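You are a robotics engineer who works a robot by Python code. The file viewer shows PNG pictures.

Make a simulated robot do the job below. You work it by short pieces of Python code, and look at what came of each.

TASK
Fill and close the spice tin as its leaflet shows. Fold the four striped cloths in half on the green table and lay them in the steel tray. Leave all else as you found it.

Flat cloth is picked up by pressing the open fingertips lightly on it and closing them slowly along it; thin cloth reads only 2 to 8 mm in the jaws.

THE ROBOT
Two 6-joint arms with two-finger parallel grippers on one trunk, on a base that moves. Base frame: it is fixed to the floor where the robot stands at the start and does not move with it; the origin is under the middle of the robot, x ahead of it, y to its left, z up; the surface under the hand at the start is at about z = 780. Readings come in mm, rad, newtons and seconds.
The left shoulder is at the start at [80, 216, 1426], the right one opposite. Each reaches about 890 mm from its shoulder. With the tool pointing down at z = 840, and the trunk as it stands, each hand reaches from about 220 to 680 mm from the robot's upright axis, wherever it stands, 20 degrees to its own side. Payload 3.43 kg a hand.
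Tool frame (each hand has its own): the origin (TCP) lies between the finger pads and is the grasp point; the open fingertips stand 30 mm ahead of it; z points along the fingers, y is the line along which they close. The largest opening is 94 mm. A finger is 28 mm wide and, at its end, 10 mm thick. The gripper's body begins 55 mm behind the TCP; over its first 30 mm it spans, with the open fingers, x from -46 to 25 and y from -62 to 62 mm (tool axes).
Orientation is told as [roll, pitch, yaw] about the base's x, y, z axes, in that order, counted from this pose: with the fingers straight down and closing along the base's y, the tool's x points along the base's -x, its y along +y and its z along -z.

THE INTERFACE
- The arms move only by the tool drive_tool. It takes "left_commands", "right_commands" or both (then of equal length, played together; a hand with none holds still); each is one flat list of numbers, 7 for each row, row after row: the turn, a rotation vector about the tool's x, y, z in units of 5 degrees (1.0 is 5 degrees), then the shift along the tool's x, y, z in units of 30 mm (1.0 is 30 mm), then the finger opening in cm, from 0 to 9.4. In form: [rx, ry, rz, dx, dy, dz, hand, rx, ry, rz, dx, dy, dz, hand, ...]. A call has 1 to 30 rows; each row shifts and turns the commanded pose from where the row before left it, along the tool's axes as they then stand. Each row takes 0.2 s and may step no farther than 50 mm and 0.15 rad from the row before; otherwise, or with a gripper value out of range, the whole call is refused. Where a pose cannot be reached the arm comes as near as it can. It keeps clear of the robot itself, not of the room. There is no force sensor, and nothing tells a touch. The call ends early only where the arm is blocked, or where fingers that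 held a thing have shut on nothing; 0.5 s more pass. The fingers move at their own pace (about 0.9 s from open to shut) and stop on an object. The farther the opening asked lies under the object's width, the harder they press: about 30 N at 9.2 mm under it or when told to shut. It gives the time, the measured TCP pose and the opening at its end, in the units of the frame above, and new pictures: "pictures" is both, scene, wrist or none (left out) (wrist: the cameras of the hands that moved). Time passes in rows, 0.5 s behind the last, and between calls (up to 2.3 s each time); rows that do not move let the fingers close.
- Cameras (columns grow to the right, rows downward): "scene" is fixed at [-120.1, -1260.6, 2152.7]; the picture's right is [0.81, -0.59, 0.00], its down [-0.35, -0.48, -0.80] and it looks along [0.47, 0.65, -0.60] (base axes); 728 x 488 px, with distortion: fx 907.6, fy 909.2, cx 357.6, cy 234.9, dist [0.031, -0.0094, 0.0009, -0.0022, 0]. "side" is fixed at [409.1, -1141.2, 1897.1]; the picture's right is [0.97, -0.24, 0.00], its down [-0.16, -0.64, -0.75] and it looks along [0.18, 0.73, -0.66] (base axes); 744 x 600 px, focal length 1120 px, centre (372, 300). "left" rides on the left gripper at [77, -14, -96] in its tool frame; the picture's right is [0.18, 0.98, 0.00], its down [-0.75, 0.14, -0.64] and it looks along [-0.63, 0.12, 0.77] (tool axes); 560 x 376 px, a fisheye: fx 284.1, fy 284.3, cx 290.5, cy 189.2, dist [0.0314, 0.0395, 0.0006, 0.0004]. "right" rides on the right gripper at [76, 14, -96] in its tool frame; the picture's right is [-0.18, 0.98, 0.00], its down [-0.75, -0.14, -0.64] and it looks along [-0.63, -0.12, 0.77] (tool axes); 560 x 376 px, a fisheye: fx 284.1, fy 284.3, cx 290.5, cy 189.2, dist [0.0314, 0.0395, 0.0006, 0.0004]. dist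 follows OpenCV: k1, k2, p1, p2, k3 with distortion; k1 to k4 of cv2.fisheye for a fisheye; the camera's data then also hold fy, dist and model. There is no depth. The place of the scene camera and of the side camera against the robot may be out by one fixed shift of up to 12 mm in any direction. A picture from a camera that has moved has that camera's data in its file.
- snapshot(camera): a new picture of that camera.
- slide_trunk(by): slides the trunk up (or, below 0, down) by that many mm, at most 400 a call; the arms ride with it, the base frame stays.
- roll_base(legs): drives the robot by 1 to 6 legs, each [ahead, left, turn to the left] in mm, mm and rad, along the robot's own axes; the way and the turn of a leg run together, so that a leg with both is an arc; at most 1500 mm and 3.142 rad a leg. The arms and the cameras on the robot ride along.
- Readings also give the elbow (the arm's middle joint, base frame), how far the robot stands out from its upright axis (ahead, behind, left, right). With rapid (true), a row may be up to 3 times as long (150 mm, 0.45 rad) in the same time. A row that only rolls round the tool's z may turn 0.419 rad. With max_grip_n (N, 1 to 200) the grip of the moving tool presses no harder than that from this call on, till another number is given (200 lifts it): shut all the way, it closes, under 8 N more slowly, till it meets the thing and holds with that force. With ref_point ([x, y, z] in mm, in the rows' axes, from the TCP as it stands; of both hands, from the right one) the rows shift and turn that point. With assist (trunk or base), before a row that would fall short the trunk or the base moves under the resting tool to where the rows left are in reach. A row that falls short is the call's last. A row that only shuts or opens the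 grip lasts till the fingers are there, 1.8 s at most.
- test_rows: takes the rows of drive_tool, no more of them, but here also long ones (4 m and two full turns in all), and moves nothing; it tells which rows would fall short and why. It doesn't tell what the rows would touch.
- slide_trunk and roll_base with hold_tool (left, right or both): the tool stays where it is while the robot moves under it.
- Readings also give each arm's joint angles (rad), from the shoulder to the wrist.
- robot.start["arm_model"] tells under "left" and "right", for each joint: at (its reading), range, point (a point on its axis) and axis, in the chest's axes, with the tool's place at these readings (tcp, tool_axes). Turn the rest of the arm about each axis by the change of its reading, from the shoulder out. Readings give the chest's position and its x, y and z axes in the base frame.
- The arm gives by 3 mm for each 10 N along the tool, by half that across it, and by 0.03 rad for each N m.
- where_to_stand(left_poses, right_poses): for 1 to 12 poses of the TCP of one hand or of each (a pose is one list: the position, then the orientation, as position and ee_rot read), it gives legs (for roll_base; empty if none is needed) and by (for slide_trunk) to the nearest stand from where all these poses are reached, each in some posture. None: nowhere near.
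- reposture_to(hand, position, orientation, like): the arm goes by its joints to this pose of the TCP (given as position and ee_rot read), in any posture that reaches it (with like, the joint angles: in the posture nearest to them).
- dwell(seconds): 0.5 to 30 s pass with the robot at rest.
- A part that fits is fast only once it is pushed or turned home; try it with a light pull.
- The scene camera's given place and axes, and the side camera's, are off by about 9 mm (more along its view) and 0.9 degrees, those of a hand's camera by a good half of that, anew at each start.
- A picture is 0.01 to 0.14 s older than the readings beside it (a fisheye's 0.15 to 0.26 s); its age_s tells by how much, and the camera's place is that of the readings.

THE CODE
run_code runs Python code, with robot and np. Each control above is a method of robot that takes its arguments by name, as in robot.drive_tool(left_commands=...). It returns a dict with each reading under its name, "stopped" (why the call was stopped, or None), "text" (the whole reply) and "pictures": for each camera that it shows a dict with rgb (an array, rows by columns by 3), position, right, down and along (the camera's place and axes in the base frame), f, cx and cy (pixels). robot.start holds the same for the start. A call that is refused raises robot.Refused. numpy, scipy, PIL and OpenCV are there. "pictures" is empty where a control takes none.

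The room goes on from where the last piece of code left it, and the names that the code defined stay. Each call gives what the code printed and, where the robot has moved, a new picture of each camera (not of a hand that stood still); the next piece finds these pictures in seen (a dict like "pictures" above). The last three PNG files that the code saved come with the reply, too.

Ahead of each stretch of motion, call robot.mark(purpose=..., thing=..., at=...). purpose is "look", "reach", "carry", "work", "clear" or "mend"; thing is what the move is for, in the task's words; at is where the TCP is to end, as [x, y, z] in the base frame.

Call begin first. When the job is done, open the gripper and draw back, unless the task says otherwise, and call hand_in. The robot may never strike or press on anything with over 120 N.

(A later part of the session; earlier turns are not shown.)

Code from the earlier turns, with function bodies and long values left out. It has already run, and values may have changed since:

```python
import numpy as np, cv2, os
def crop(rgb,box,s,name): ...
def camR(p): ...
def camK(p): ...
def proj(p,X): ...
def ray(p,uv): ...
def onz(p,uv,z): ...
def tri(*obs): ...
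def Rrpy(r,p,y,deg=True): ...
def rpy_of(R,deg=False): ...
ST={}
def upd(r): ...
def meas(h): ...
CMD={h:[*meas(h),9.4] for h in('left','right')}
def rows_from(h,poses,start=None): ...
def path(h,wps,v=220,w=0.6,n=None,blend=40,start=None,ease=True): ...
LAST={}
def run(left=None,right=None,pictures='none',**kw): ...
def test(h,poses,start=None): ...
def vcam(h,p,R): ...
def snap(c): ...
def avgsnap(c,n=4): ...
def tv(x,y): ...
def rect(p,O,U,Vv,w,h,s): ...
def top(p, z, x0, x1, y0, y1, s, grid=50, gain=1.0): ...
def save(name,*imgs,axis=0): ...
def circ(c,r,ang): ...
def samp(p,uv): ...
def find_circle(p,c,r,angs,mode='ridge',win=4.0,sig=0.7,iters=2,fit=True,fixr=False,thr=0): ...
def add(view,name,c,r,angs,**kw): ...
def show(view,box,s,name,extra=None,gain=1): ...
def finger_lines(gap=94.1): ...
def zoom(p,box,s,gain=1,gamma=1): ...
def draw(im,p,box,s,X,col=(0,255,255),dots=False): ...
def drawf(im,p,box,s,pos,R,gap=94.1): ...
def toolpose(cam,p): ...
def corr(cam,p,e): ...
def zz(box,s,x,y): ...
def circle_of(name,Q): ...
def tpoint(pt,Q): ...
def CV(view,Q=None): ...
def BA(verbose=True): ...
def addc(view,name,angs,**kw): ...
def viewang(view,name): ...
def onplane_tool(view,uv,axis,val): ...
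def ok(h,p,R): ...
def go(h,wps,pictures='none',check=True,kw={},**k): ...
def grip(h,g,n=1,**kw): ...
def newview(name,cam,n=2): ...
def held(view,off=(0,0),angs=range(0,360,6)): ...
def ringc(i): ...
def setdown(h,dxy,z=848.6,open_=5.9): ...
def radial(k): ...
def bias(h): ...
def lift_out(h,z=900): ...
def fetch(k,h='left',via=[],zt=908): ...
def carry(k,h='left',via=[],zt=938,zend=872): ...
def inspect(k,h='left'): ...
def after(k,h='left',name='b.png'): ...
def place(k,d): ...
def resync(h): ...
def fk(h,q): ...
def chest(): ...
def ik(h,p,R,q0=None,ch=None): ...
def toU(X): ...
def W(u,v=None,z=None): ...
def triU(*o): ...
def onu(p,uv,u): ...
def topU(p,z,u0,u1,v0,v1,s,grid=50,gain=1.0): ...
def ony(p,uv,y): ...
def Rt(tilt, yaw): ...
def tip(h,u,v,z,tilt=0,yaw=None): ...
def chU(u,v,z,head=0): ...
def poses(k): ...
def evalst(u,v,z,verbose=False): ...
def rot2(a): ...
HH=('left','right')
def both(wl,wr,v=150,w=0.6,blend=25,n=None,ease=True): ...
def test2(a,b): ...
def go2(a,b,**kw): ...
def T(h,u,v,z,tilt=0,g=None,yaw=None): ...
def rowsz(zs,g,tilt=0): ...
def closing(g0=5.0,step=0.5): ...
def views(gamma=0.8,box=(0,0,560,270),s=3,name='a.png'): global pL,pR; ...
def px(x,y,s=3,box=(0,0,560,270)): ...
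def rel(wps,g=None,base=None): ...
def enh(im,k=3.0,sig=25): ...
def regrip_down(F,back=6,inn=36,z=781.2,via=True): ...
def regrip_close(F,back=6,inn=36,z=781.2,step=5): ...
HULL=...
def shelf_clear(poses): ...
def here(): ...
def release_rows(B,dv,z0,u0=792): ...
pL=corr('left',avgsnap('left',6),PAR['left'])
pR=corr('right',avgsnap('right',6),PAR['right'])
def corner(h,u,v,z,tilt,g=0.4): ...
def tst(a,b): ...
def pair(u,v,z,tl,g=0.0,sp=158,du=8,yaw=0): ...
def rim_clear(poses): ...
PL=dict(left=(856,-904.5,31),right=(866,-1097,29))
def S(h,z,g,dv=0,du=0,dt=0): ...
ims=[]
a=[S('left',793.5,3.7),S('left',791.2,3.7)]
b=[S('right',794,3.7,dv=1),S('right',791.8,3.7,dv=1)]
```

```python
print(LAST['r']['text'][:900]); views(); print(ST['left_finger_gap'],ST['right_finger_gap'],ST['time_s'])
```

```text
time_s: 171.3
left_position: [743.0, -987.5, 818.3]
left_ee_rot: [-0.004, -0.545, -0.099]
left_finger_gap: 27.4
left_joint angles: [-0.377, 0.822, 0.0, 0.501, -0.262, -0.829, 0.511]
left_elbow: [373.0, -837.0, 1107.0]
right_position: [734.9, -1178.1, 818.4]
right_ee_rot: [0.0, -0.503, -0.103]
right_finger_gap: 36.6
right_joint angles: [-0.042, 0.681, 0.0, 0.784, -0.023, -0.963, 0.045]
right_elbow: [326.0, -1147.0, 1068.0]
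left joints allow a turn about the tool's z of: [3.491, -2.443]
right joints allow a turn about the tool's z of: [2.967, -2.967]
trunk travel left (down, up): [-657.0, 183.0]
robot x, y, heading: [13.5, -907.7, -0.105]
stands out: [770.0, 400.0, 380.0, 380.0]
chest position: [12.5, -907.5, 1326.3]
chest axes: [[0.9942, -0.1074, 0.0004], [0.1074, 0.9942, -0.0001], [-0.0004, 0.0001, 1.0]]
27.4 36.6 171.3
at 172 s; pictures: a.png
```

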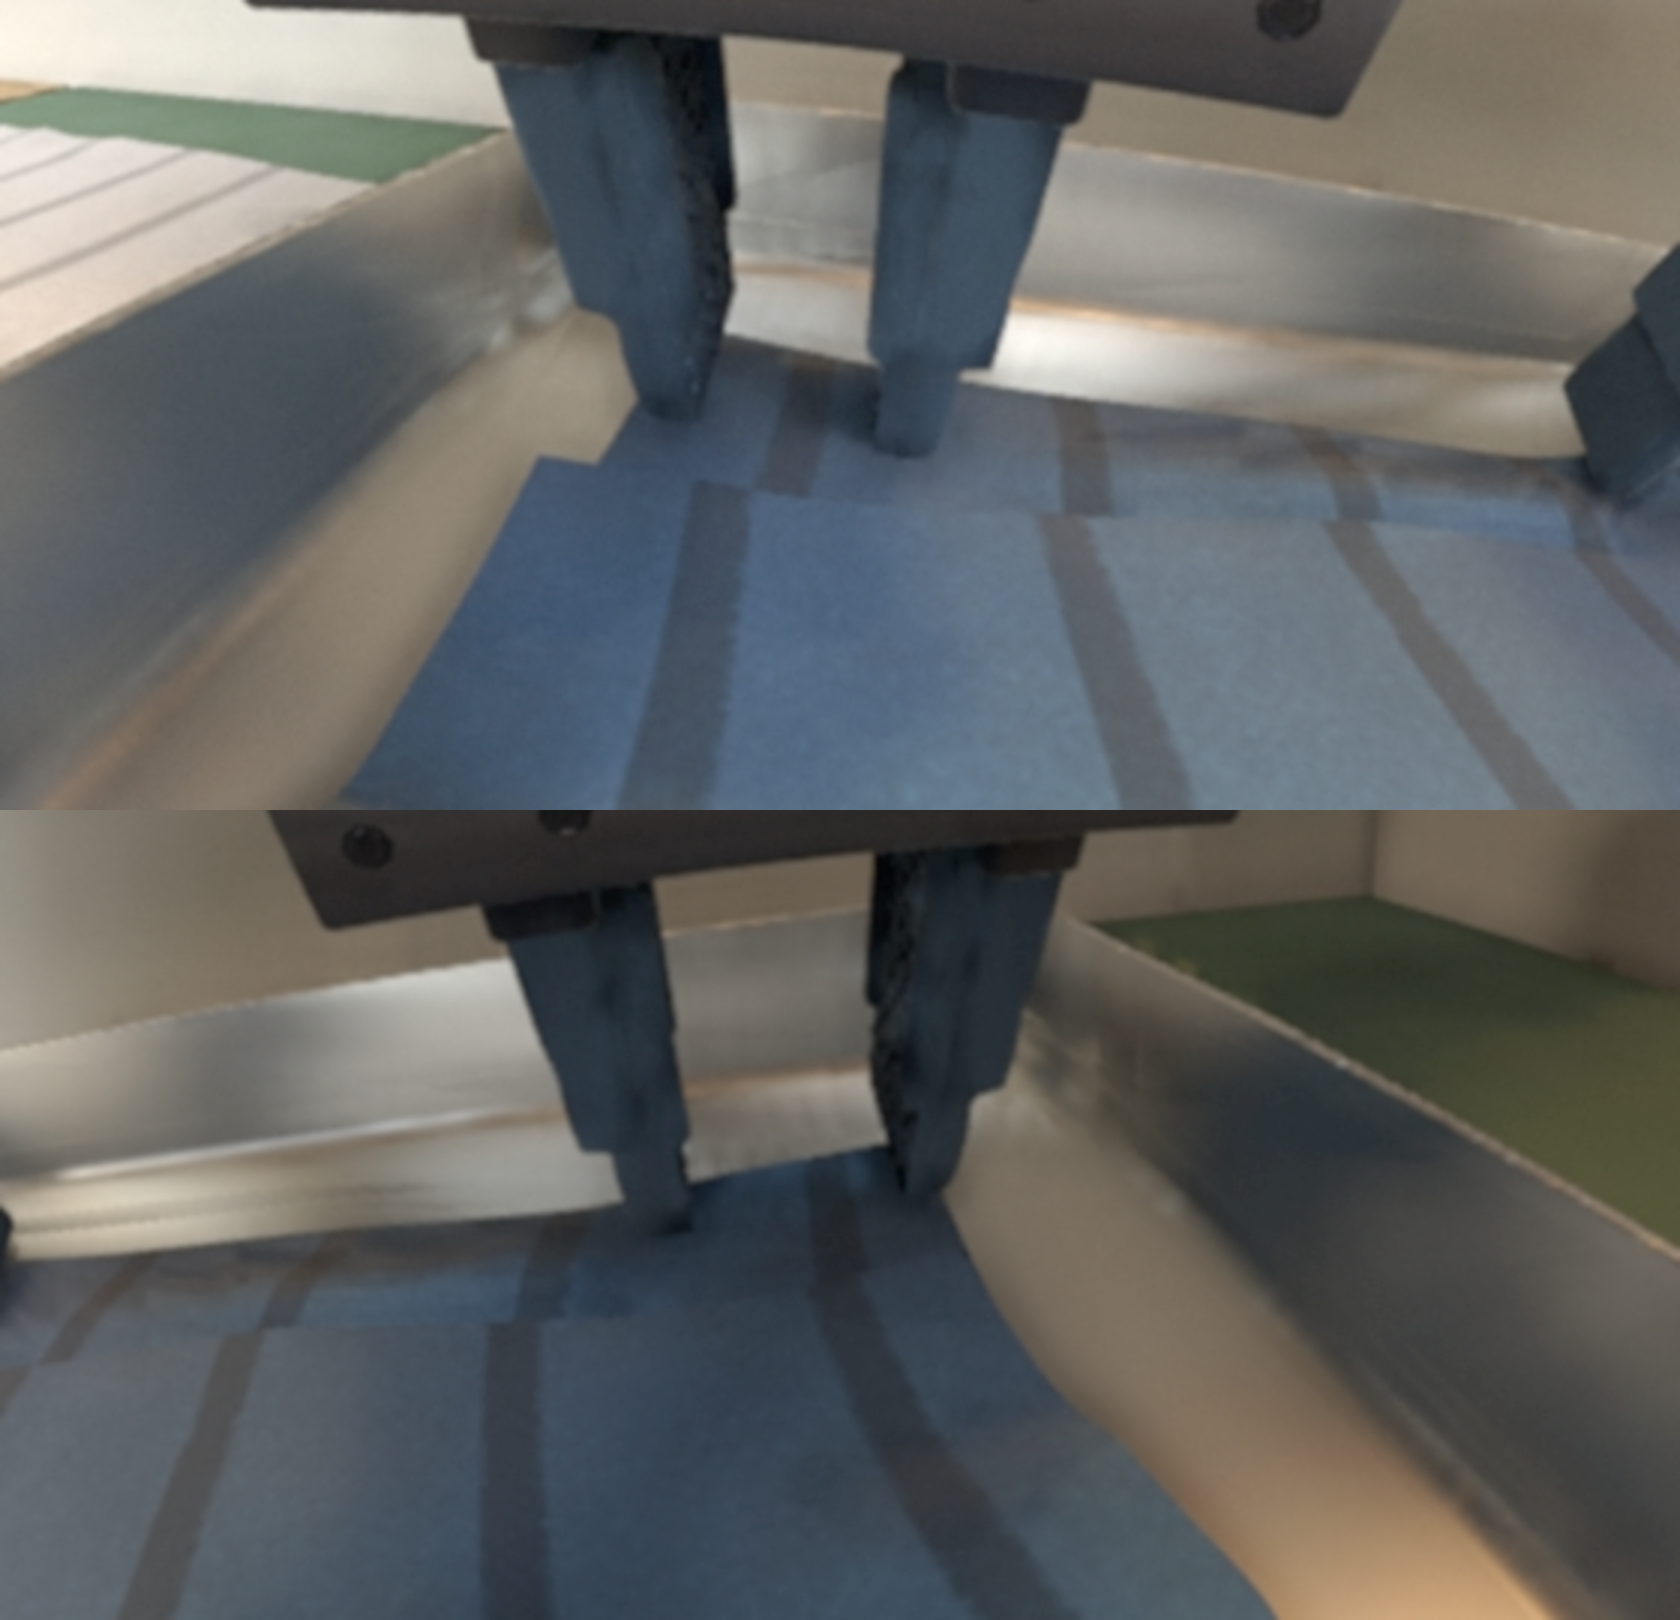

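```python
a=[S('left',794,4.1,dv=1),S('left',794.2,4.1,dv=1.5),S('left',793,4.1,dv=1.5),S('left',791,4.1,dv=1.5)]
b=[S('right',791.8,3.7,dv=1)]*3+[S('right',791.6,3.7,dv=1)]
for k in np.linspace(0,1,10)[1:]:
    gl=4.1*(1-k); gr=3.7*(1-k)
    a.append(S('left',791,gl,dv=1.5+min(18,20.5*k))); b.append(S('right',791.6,gr,dv=1+min(16,18.5*k)))
for k in (1,2,3):
    a.append(S('left',791+0.1*k,0,dv=19.5)); b.append(S('right',791.6+0.1*k,0,dv=17))
go2(a,b); views()
```

```text
left t 175.6 at [  740.7 -1006.6   818.3] rpy [  0.  -31.2  -6. ] gap 2.0 err [-0.8 -1.4  1.3] rot err 0.26
right t 175.6 at [  735.9 -1162.1   818.4] rpy [ -0.1 -29.2  -5.8] gap 2.3 err [-0.4 -0.6  0.3] rot err 0.25
tips [array([ 855.5, -925.5,  792.6]), array([  865.7, -1080.6,   792.2])]
at 176 s; pictures: scene, right, left, side, a.png
```

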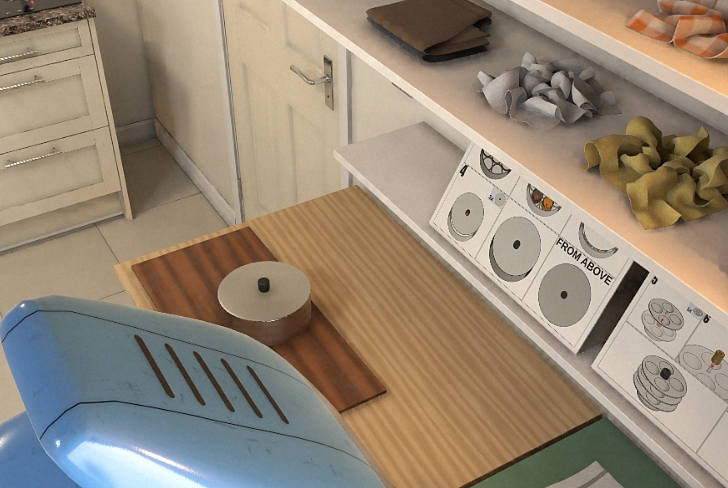

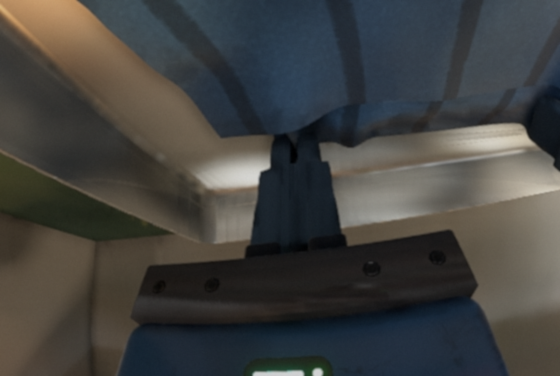

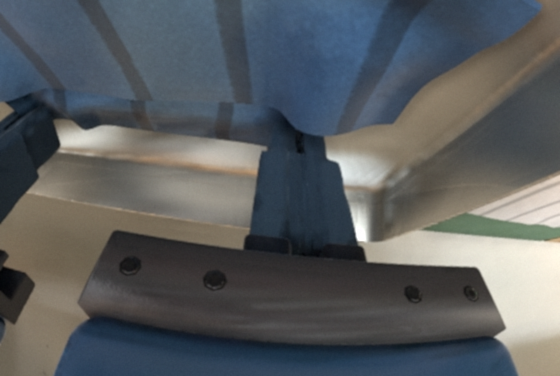

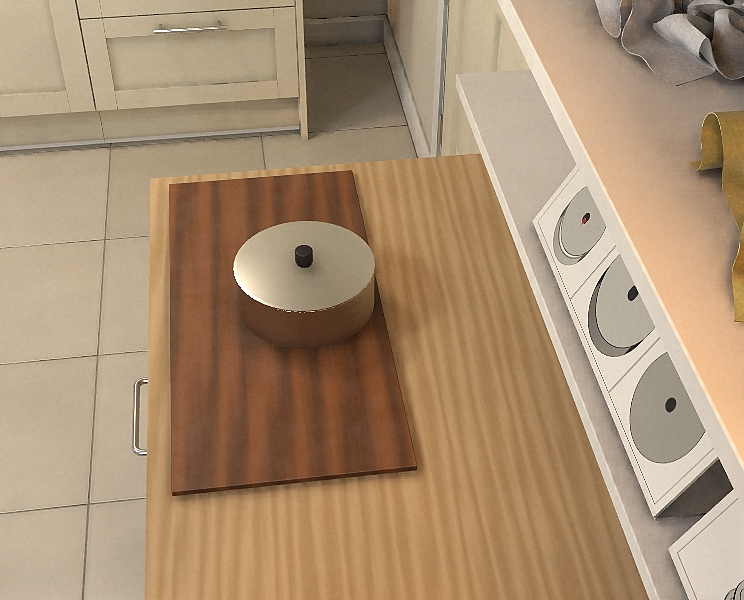

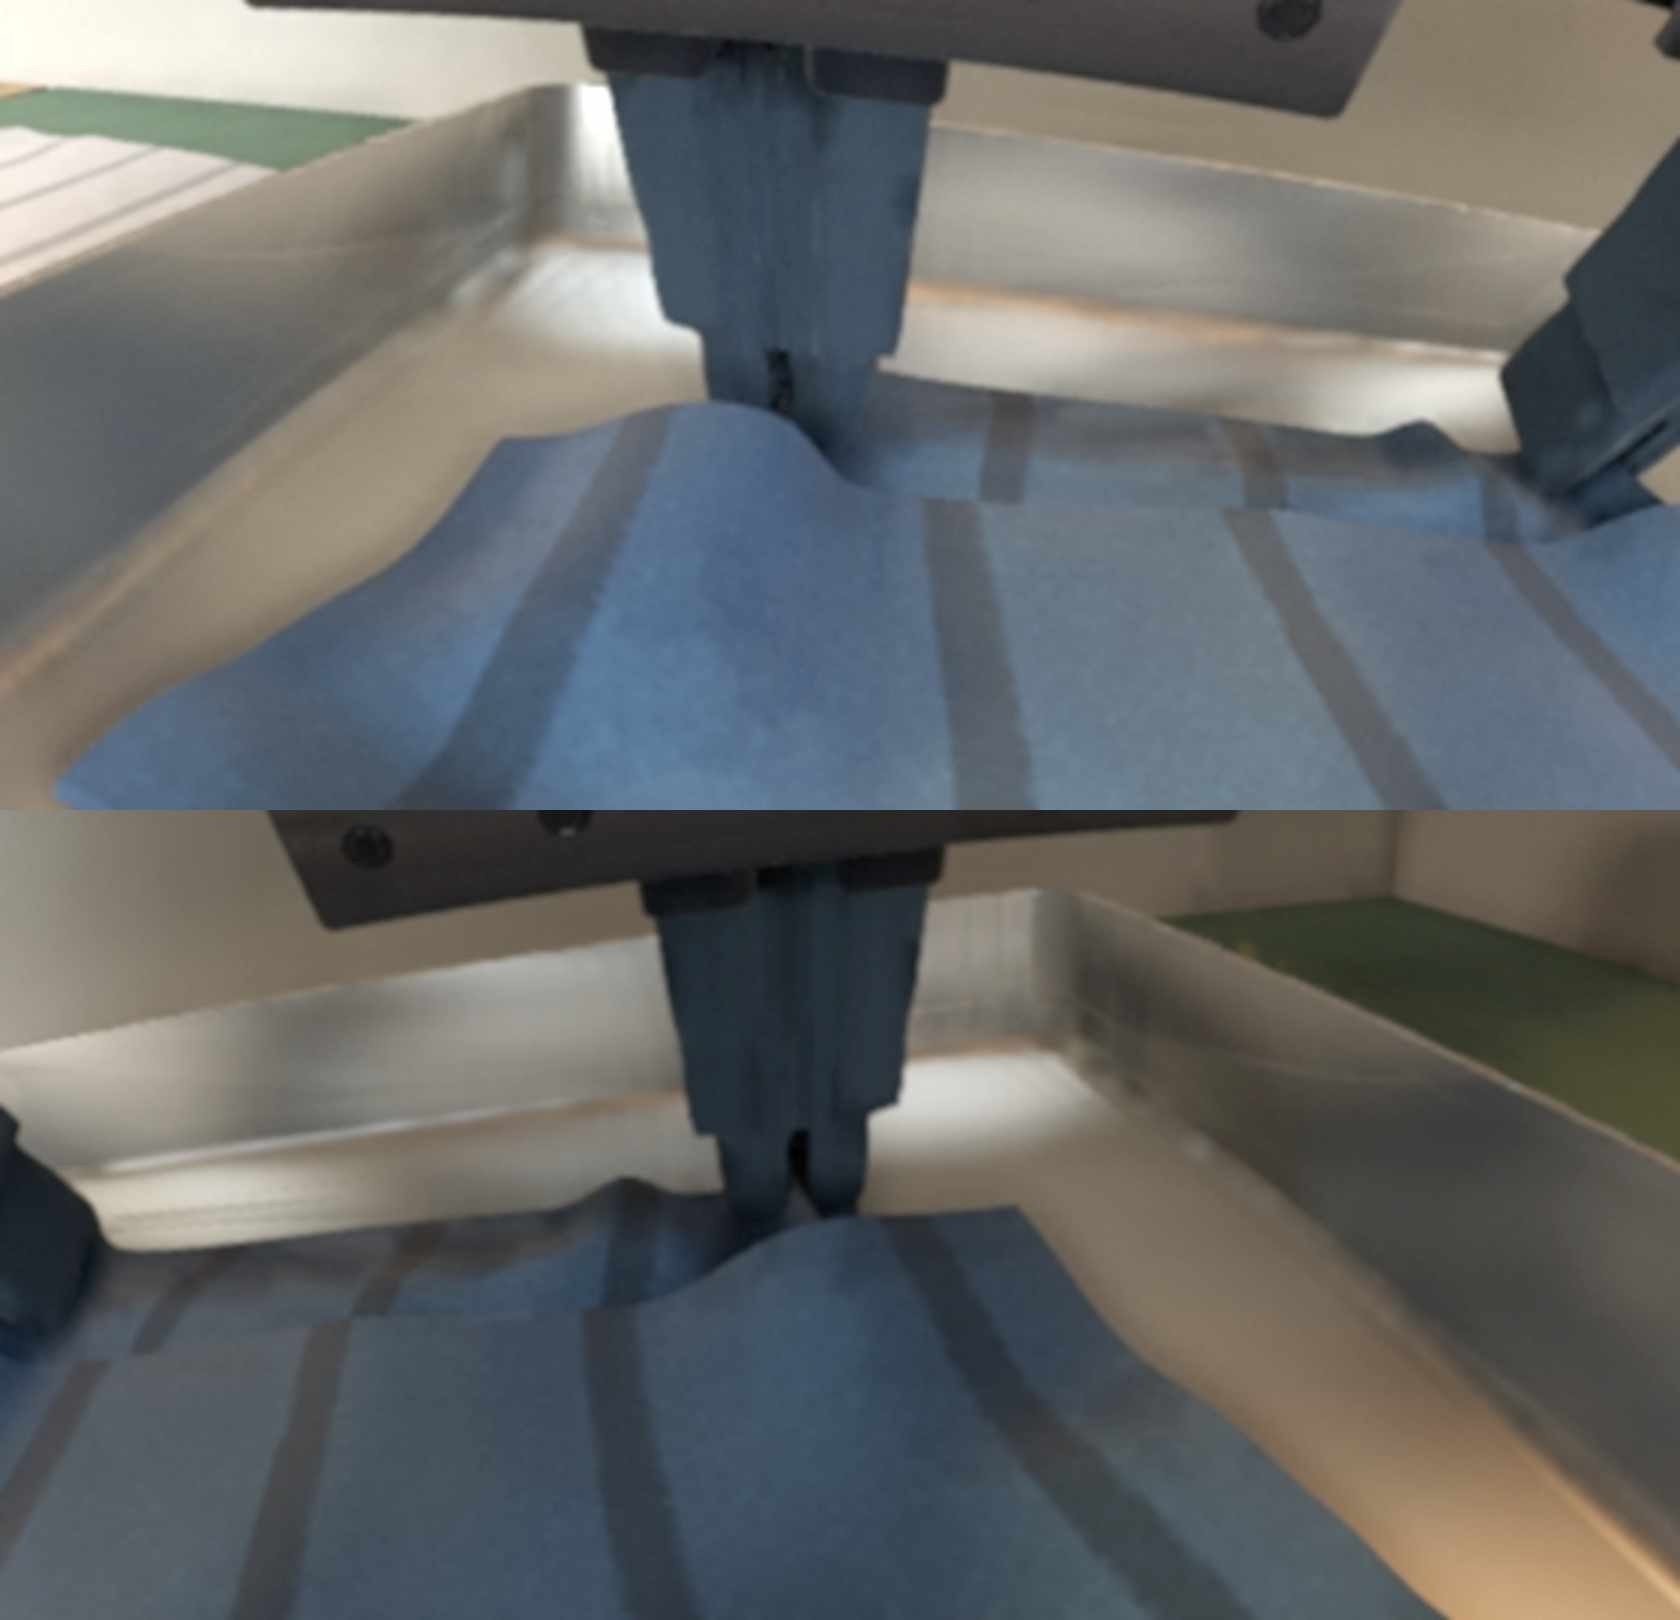

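```python
def pr(u,v,z,tl,g=0.0,sp=156,du=0,yaw=0,dz=0,dt=0): return T('left',u-du/2,v+sp/2,z+dz/2,tl+dt/2,g,yaw),T('right',u+du/2,v-sp/2,z-dz/2,tl-dt/2,g,yaw)
seq=[pr(856,-1002,812,31,du=10,dt=2),pr(830,-1002,865,34,du=8,dz=-3),pr(785,-1002,940,37,du=5,dz=-6),pr(738,-1002,1015,40,du=2,dz=-9),pr(700,-1002,1078,42,dz=-10)]
a,b=both([s[0] for s in seq],[s[1] for s in seq],v=130,blend=30)
print(len(a),shelf_clear(a+b),rim_clear(a+b))
robot.mark(purpose='mend',thing='blue striped cloth (take it out to fold it anew)',at=list(seq[-1][0][0]))
go2(a,b); views(box=(0,0,560,270),s=2)
```

```text
15 (43, 288) 19
left t 179.2 at [ 582.5 -989.8 1094.6] rpy [ -0.2 -41.8  -5.8] gap 2.0 err [ 0.8 -1.  -0.7] rot err 0.27
right t 179.2 at [  566.4 -1144.3  1104.1] rpy [  0.1 -41.8  -6. ] gap 2.3 err [ 0.7 -0.3 -1.2] rot err 0.20
tips [array([ 700.8, -925. , 1072.2]), array([  700.7, -1080.2,  1081.7])]
at 180 s; pictures: scene, right, left, side, a.png
```

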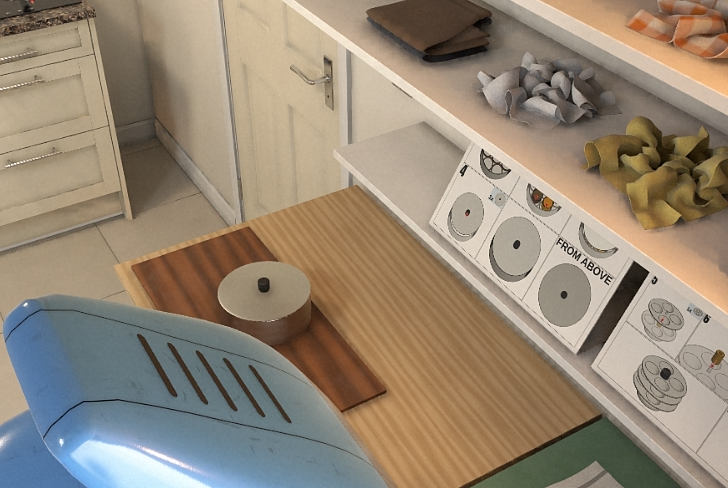

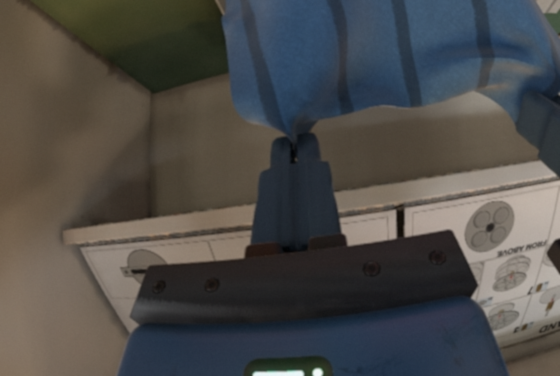

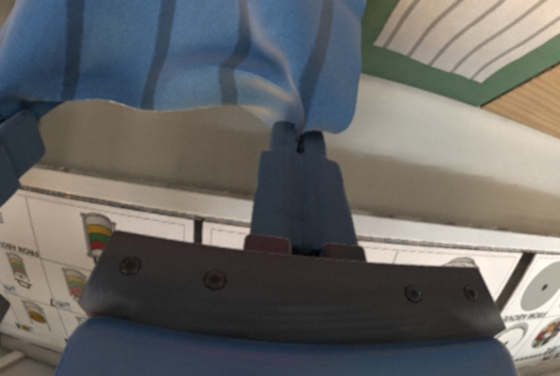

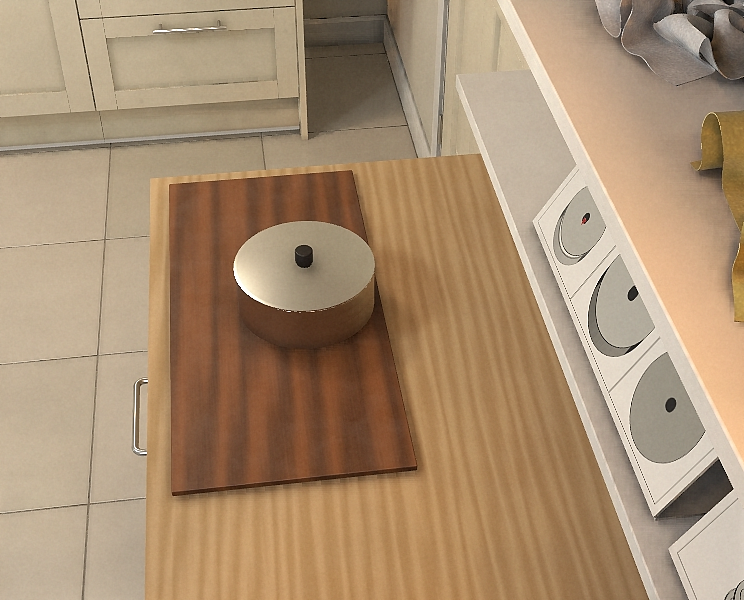

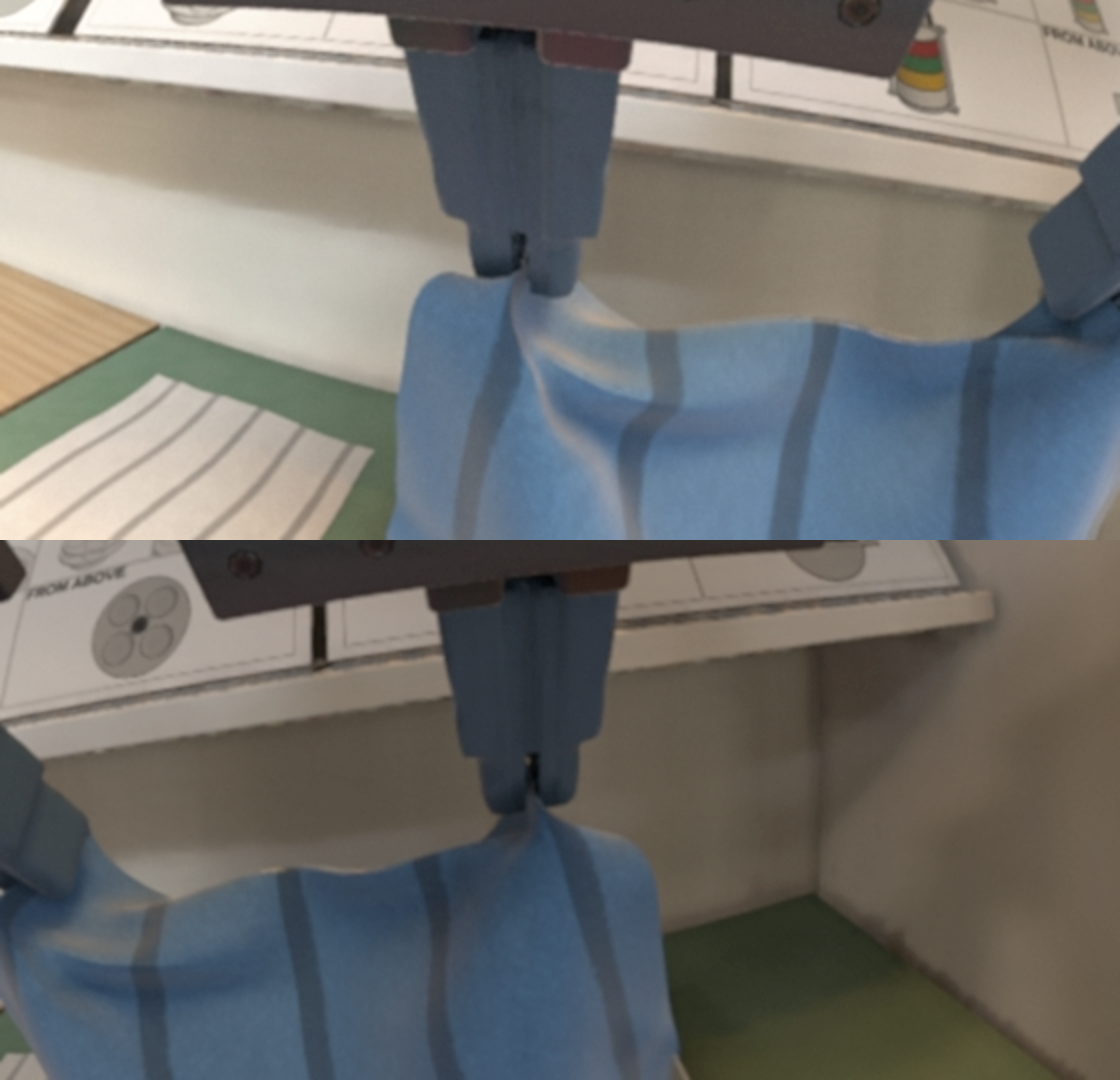

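```python
def baseU():
    x,y,hd=ST['robot x, y, heading']; return toU([x,y,0])[:2].round(1),round(np.degrees(hd)+5.88,2)
def roll(du,dv,**kw):
    old={h:(CMD[h][0]-meas(h)[0],CMD[h][1]@meas(h)[1].T) for h in HH}
    r=robot.roll_base(legs=[[du,dv,0.0]],**kw); upd(r)
    for h in HH: resync(h)
    print('stopped',r['stopped'],'base',baseU(),'t',r['time_s'],'tips',[toU(meas(h)[0]+30*meas(h)[1][:,2]).round(1) for h in HH],[ST[h+'_finger_gap'] for h in HH],ST['chest position'])
    return r
print(baseU())
robot.mark(purpose='mend',thing='blue striped cloth (spread it on the green table)',at=list(T('left',660,-562,789,31,0,0)[0]))
r=roll(-150,185)
views(box=(0,0,560,270),s=2)
```

```text
(array([ 106.4, -901.5]), np.float64(-0.14))
stopped None base (array([ -42.5, -716.3]), np.float64(-0.25)) t 182.3 tips [array([ 552.4, -741. , 1071.4]), array([ 552.3, -896.5, 1080.4])] [2.0, 2.3] [-115.3, -710.8, 1325.8]
at 183 s; pictures: scene, right, left, side, a.png
```

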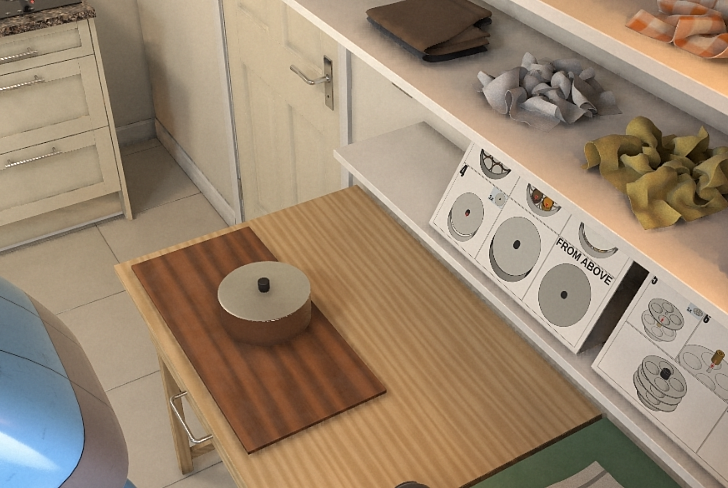

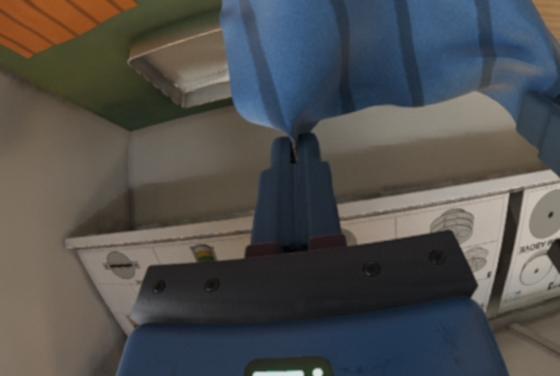

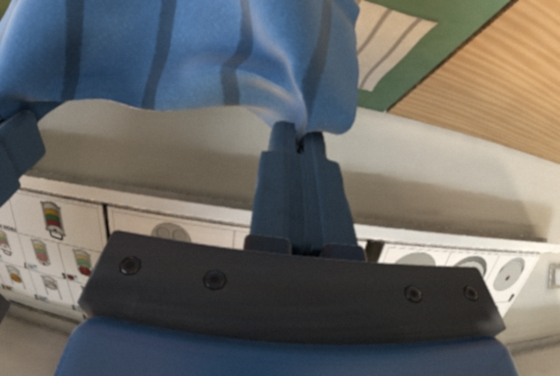

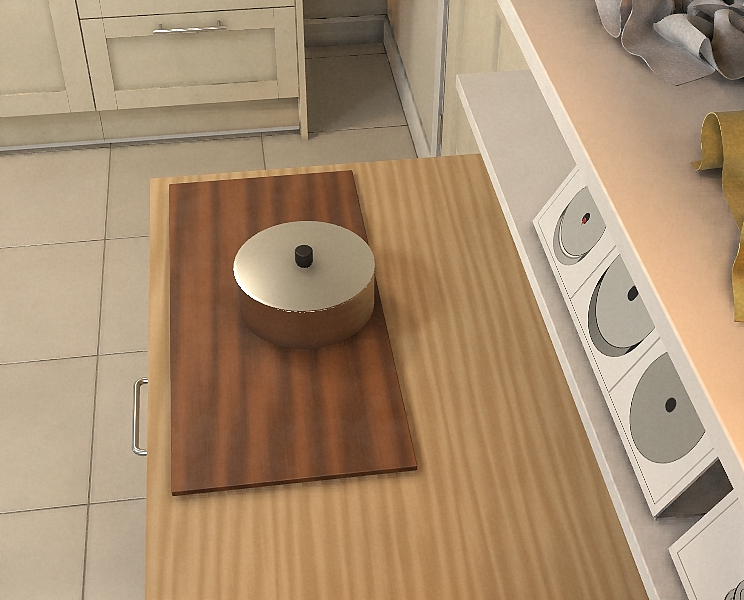

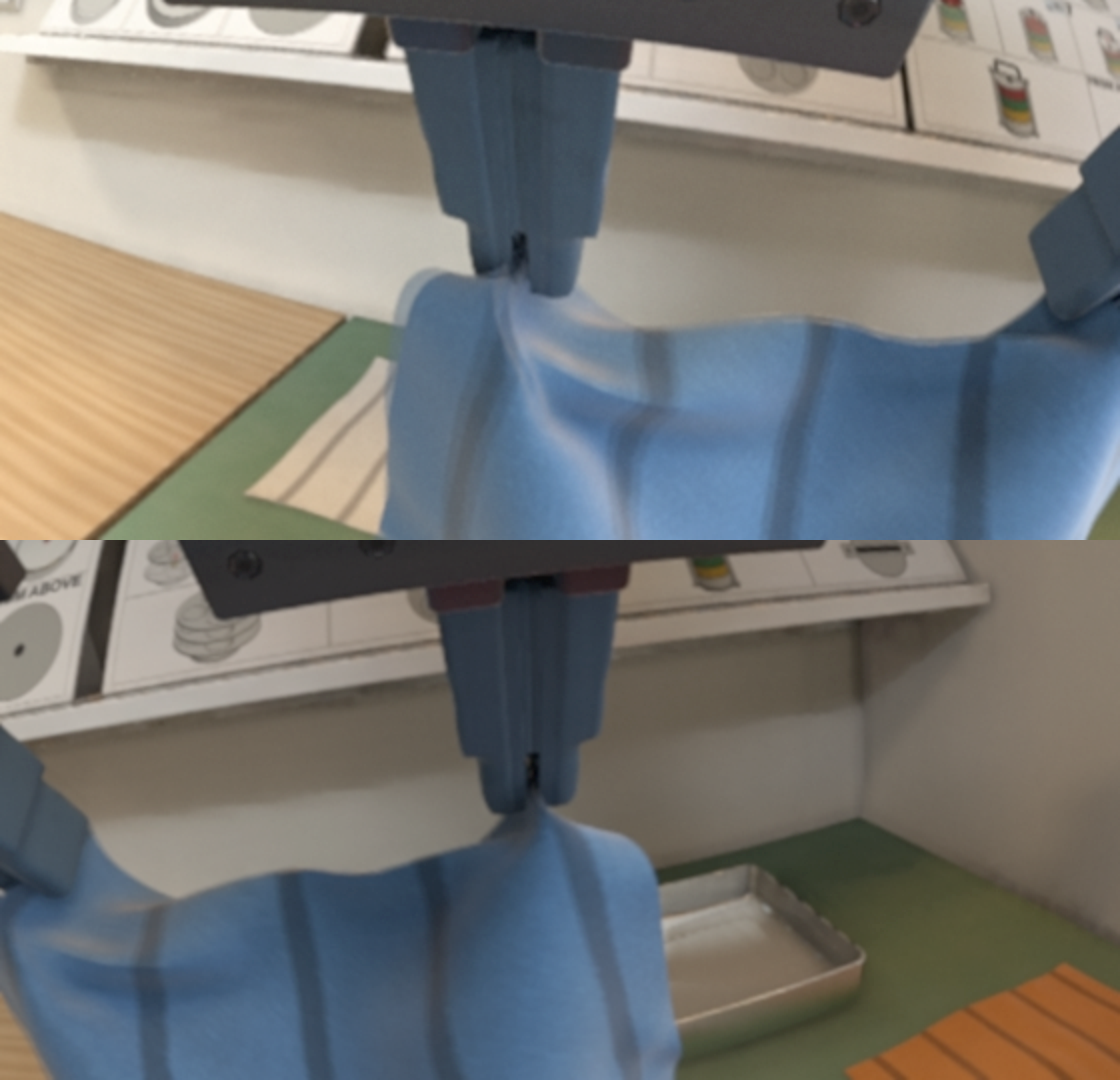

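```python
VC=-640
seq=[pr(470,-700,1060,40,dz=-10),pr(418,VC,1040,38,dz=-10),pr(417,VC,1016,37,dz=-10),pr(452,VC,982,36,dz=-9,du=1),pr(560,VC,884,34,dz=-5,du=6),pr(650,VC,800,31,du=11),pr(664,VC,790,31,du=12)]
a,b=both([s[0] for s in seq],[s[1] for s in seq],v=135,blend=20)
print(len(a)); 
go2(a,b); views(box=(0,0,560,270),s=2)
```

```text
24
left t 191.0 at [ 580.8 -622.8  816.5] rpy [ -0.1 -31.3  -5.6] gap 2.0 err [-0.8  2.1  0.8] rot err 0.36
right t 191.0 at [ 575.8 -778.8  816.5] rpy [ -0.1 -31.3  -5.8] gap 2.3 err [-1.7  2.5  0.8] rot err 0.30
tips [array([ 657.1, -560. ,  790.9]), array([ 668.1, -715.7,  790.9])]
at 191 s; pictures: scene, right, left, side, a.png
```

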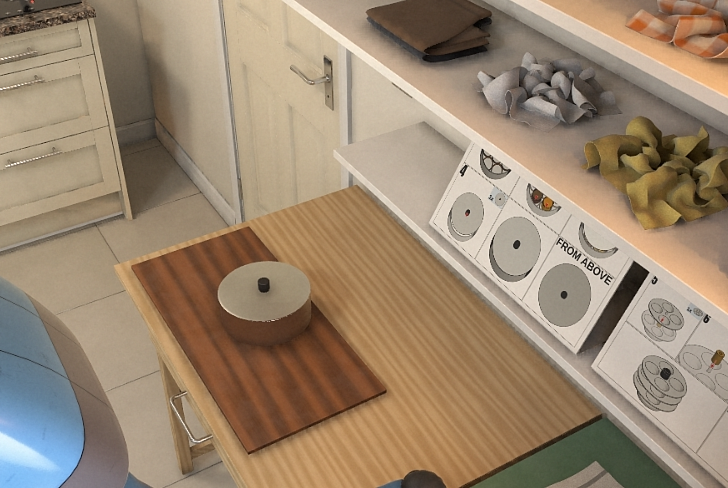

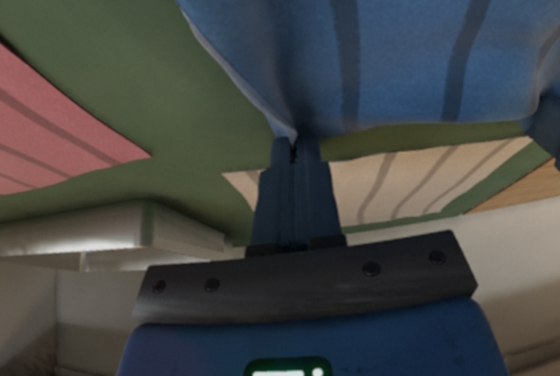

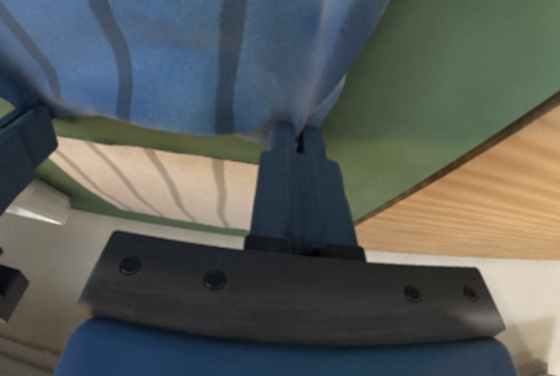

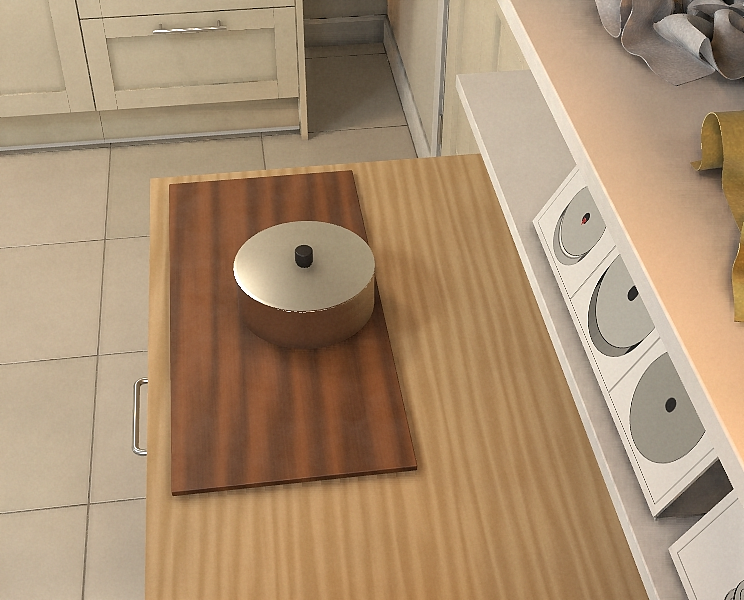

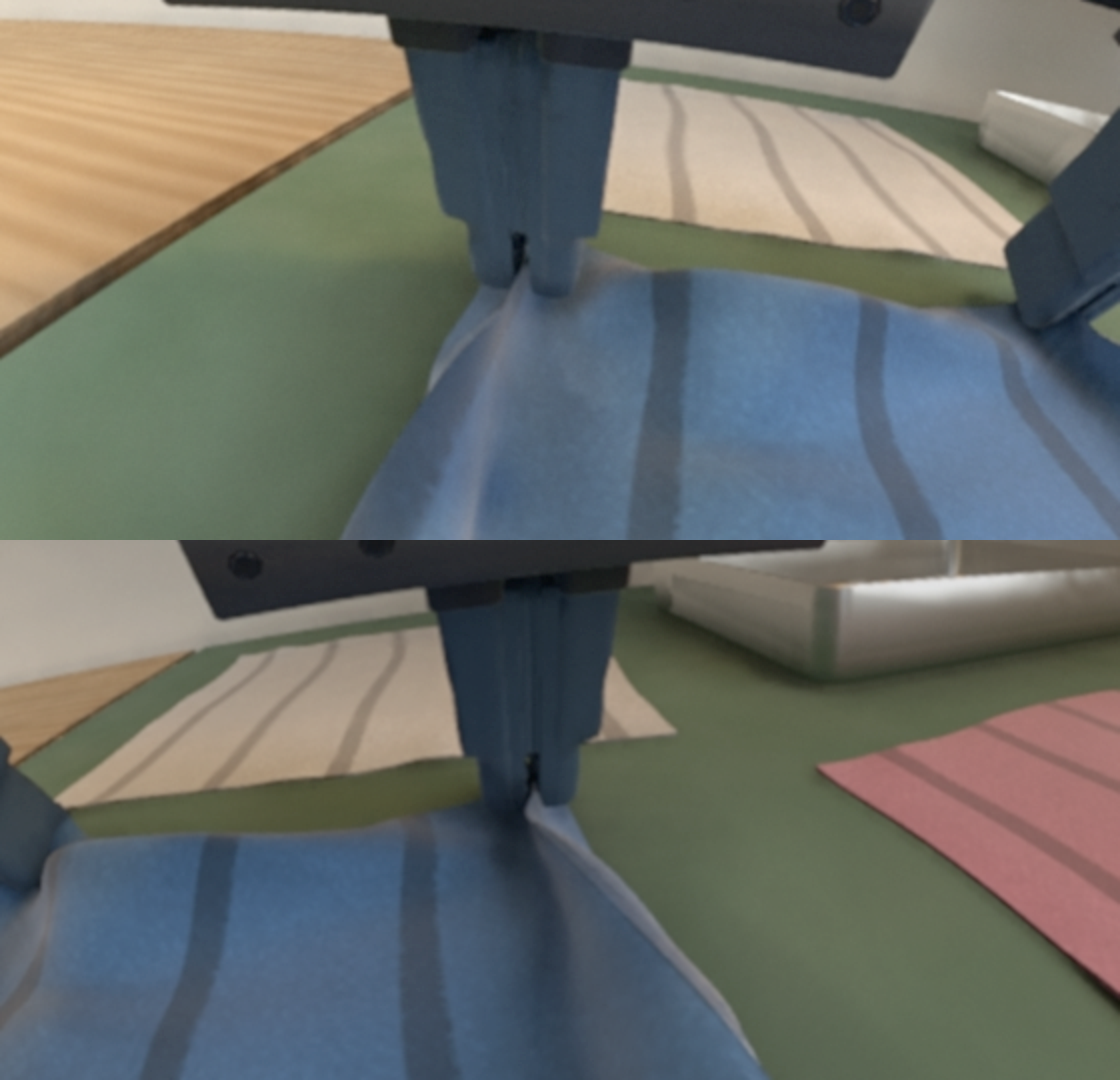

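```python
seq=[pr(664,VC,788,31,du=12),pr(664,VC,786.6,31,du=12)]
for k in np.linspace(0,1,8)[1:]: seq.append(pr(664,VC,786.6,31,g=4.4*k,sp=156+40*k,du=12))
seq+= [pr(664,VC,786.8,31,g=4.4,sp=197,du=12),pr(664,VC,788,31,g=4.4,sp=198,du=12),pr(663,VC,796,31,g=4.4,sp=198,du=12),pr(658,VC,815,30,g=4.4,sp=198,du=12)]
go2([s[0] for s in seq],[s[1] for s in seq]); views(box=(0,0,560,270),s=2)
```

```text
left t 194.4 at [ 577.2 -600.9  841.3] rpy [  0.1 -30.1  -5.9] gap 43.9 err [-1.   2.5  0.3] rot err 0.13
right t 194.4 at [ 568.2 -799.8  841.7] rpy [  0.  -30.2  -5.8] gap 44.6 err [-1.7  1.8  0.7] rot err 0.22
tips [array([ 650.8, -538.6,  815.3]), array([ 662.2, -737.4,  815.8])]
at 194 s; pictures: scene, right, left, side, a.png
```

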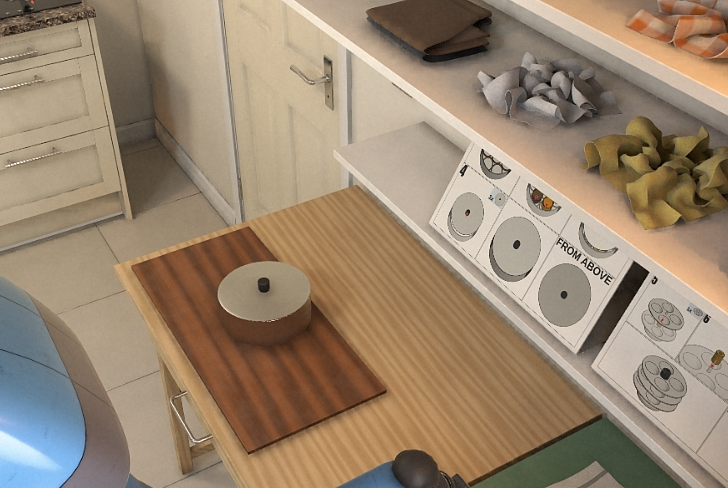

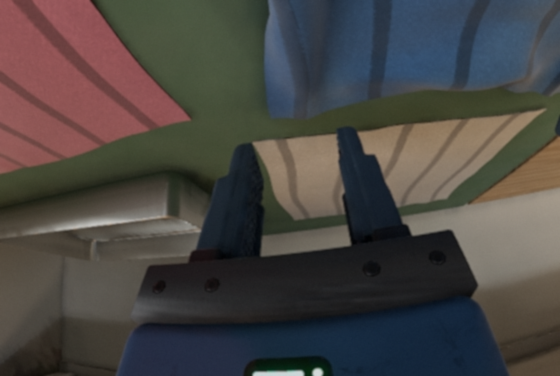

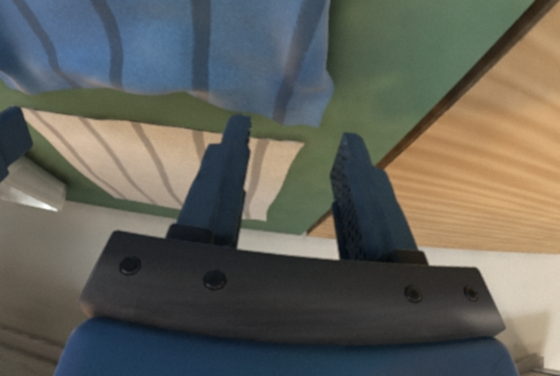

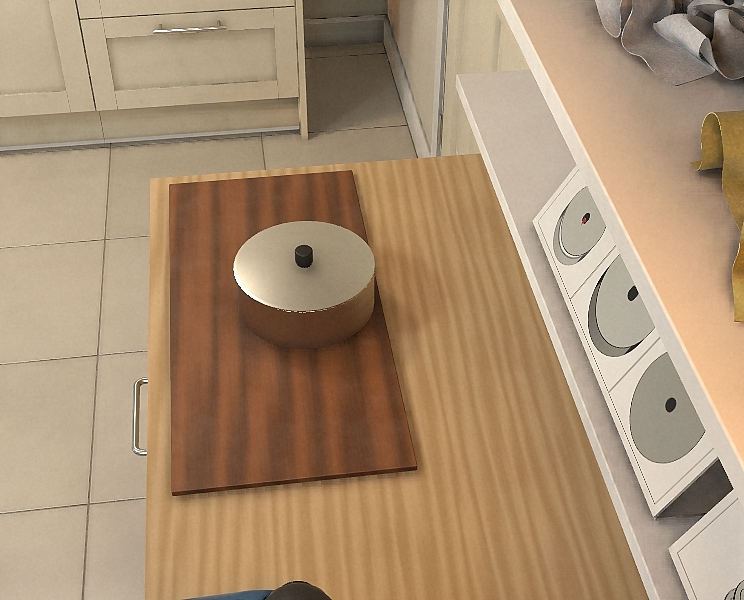

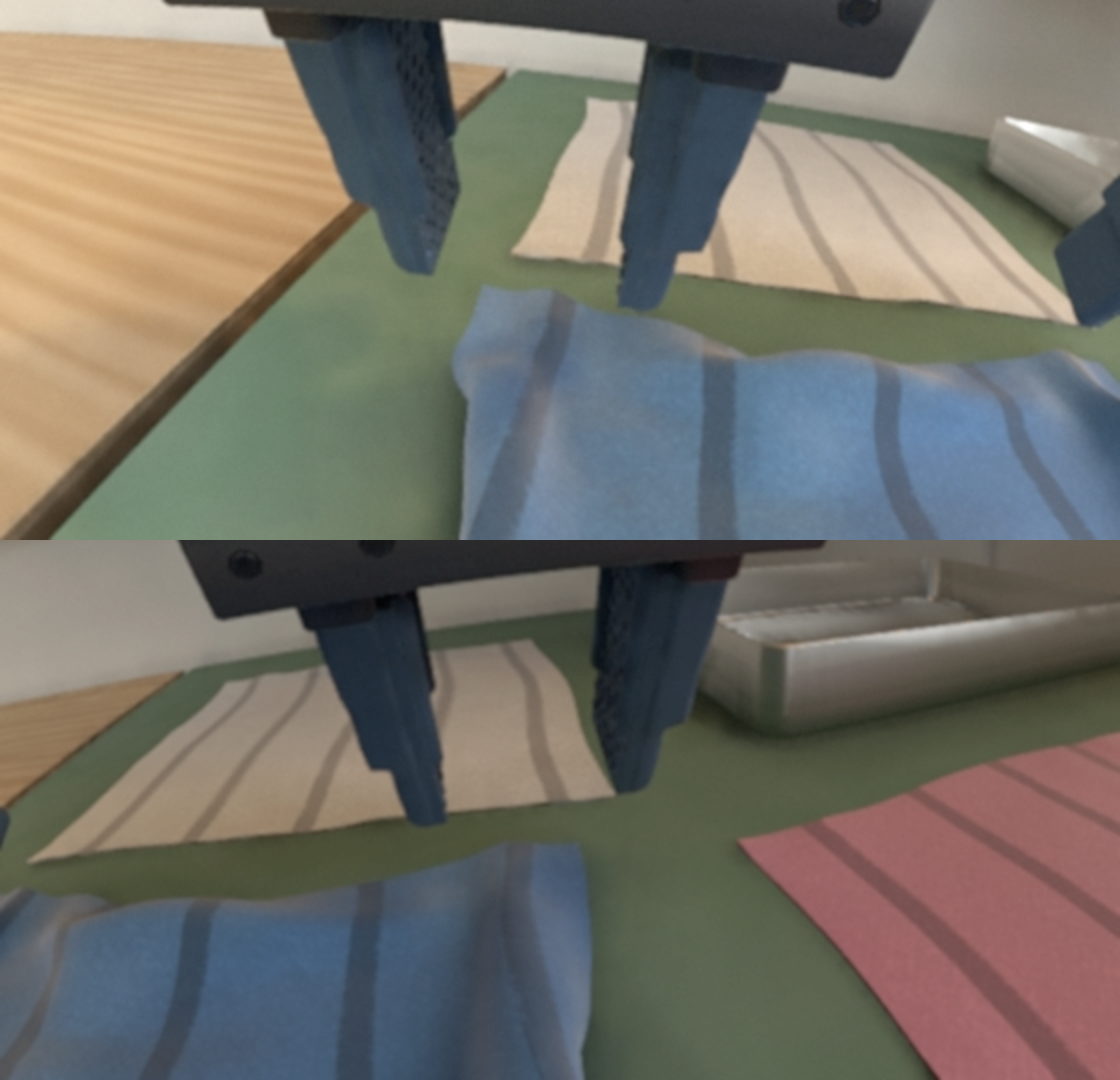

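```python
a,b=both([T('left',590,-545,870,14,5.0,-48),T('left',545,-548,880,0,5.0)],[T('right',590,-735,870,14,5.0,48),T('right',545,-735,880,0,5.0)],v=160,w=0.68,blend=30)
print(len(a))
robot.mark(purpose='reach',thing='blue striped cloth (middle line)',at=list(T('left',545,-548,781,0,5.0)[0]))
go2(a,b); views(s=2)
save('b.png',topU(pL,782,380,720,-810,-470,2.4,grid=25),topU(pR,782,380,720,-810,-470,2.4,grid=25),axis=1)
```

```text
14
left t 197.5 at [ 485.  -598.   910.5] rpy [  0.   -0.4 -95.8] gap 49.8 err [-1.   2.9  0.5] rot err 0.41
right t 197.5 at [ 465.3 -784.7  911.3] rpy [ 0.1  0.1 84.3] gap 50.5 err [-1.5  2.3  1.3] rot err 0.23
tips [array([ 543.7, -545.4,  880.5]), array([ 543.2, -733. ,  881.3])]
at 198 s; pictures: scene, right, left, side, a.png, b.png
```

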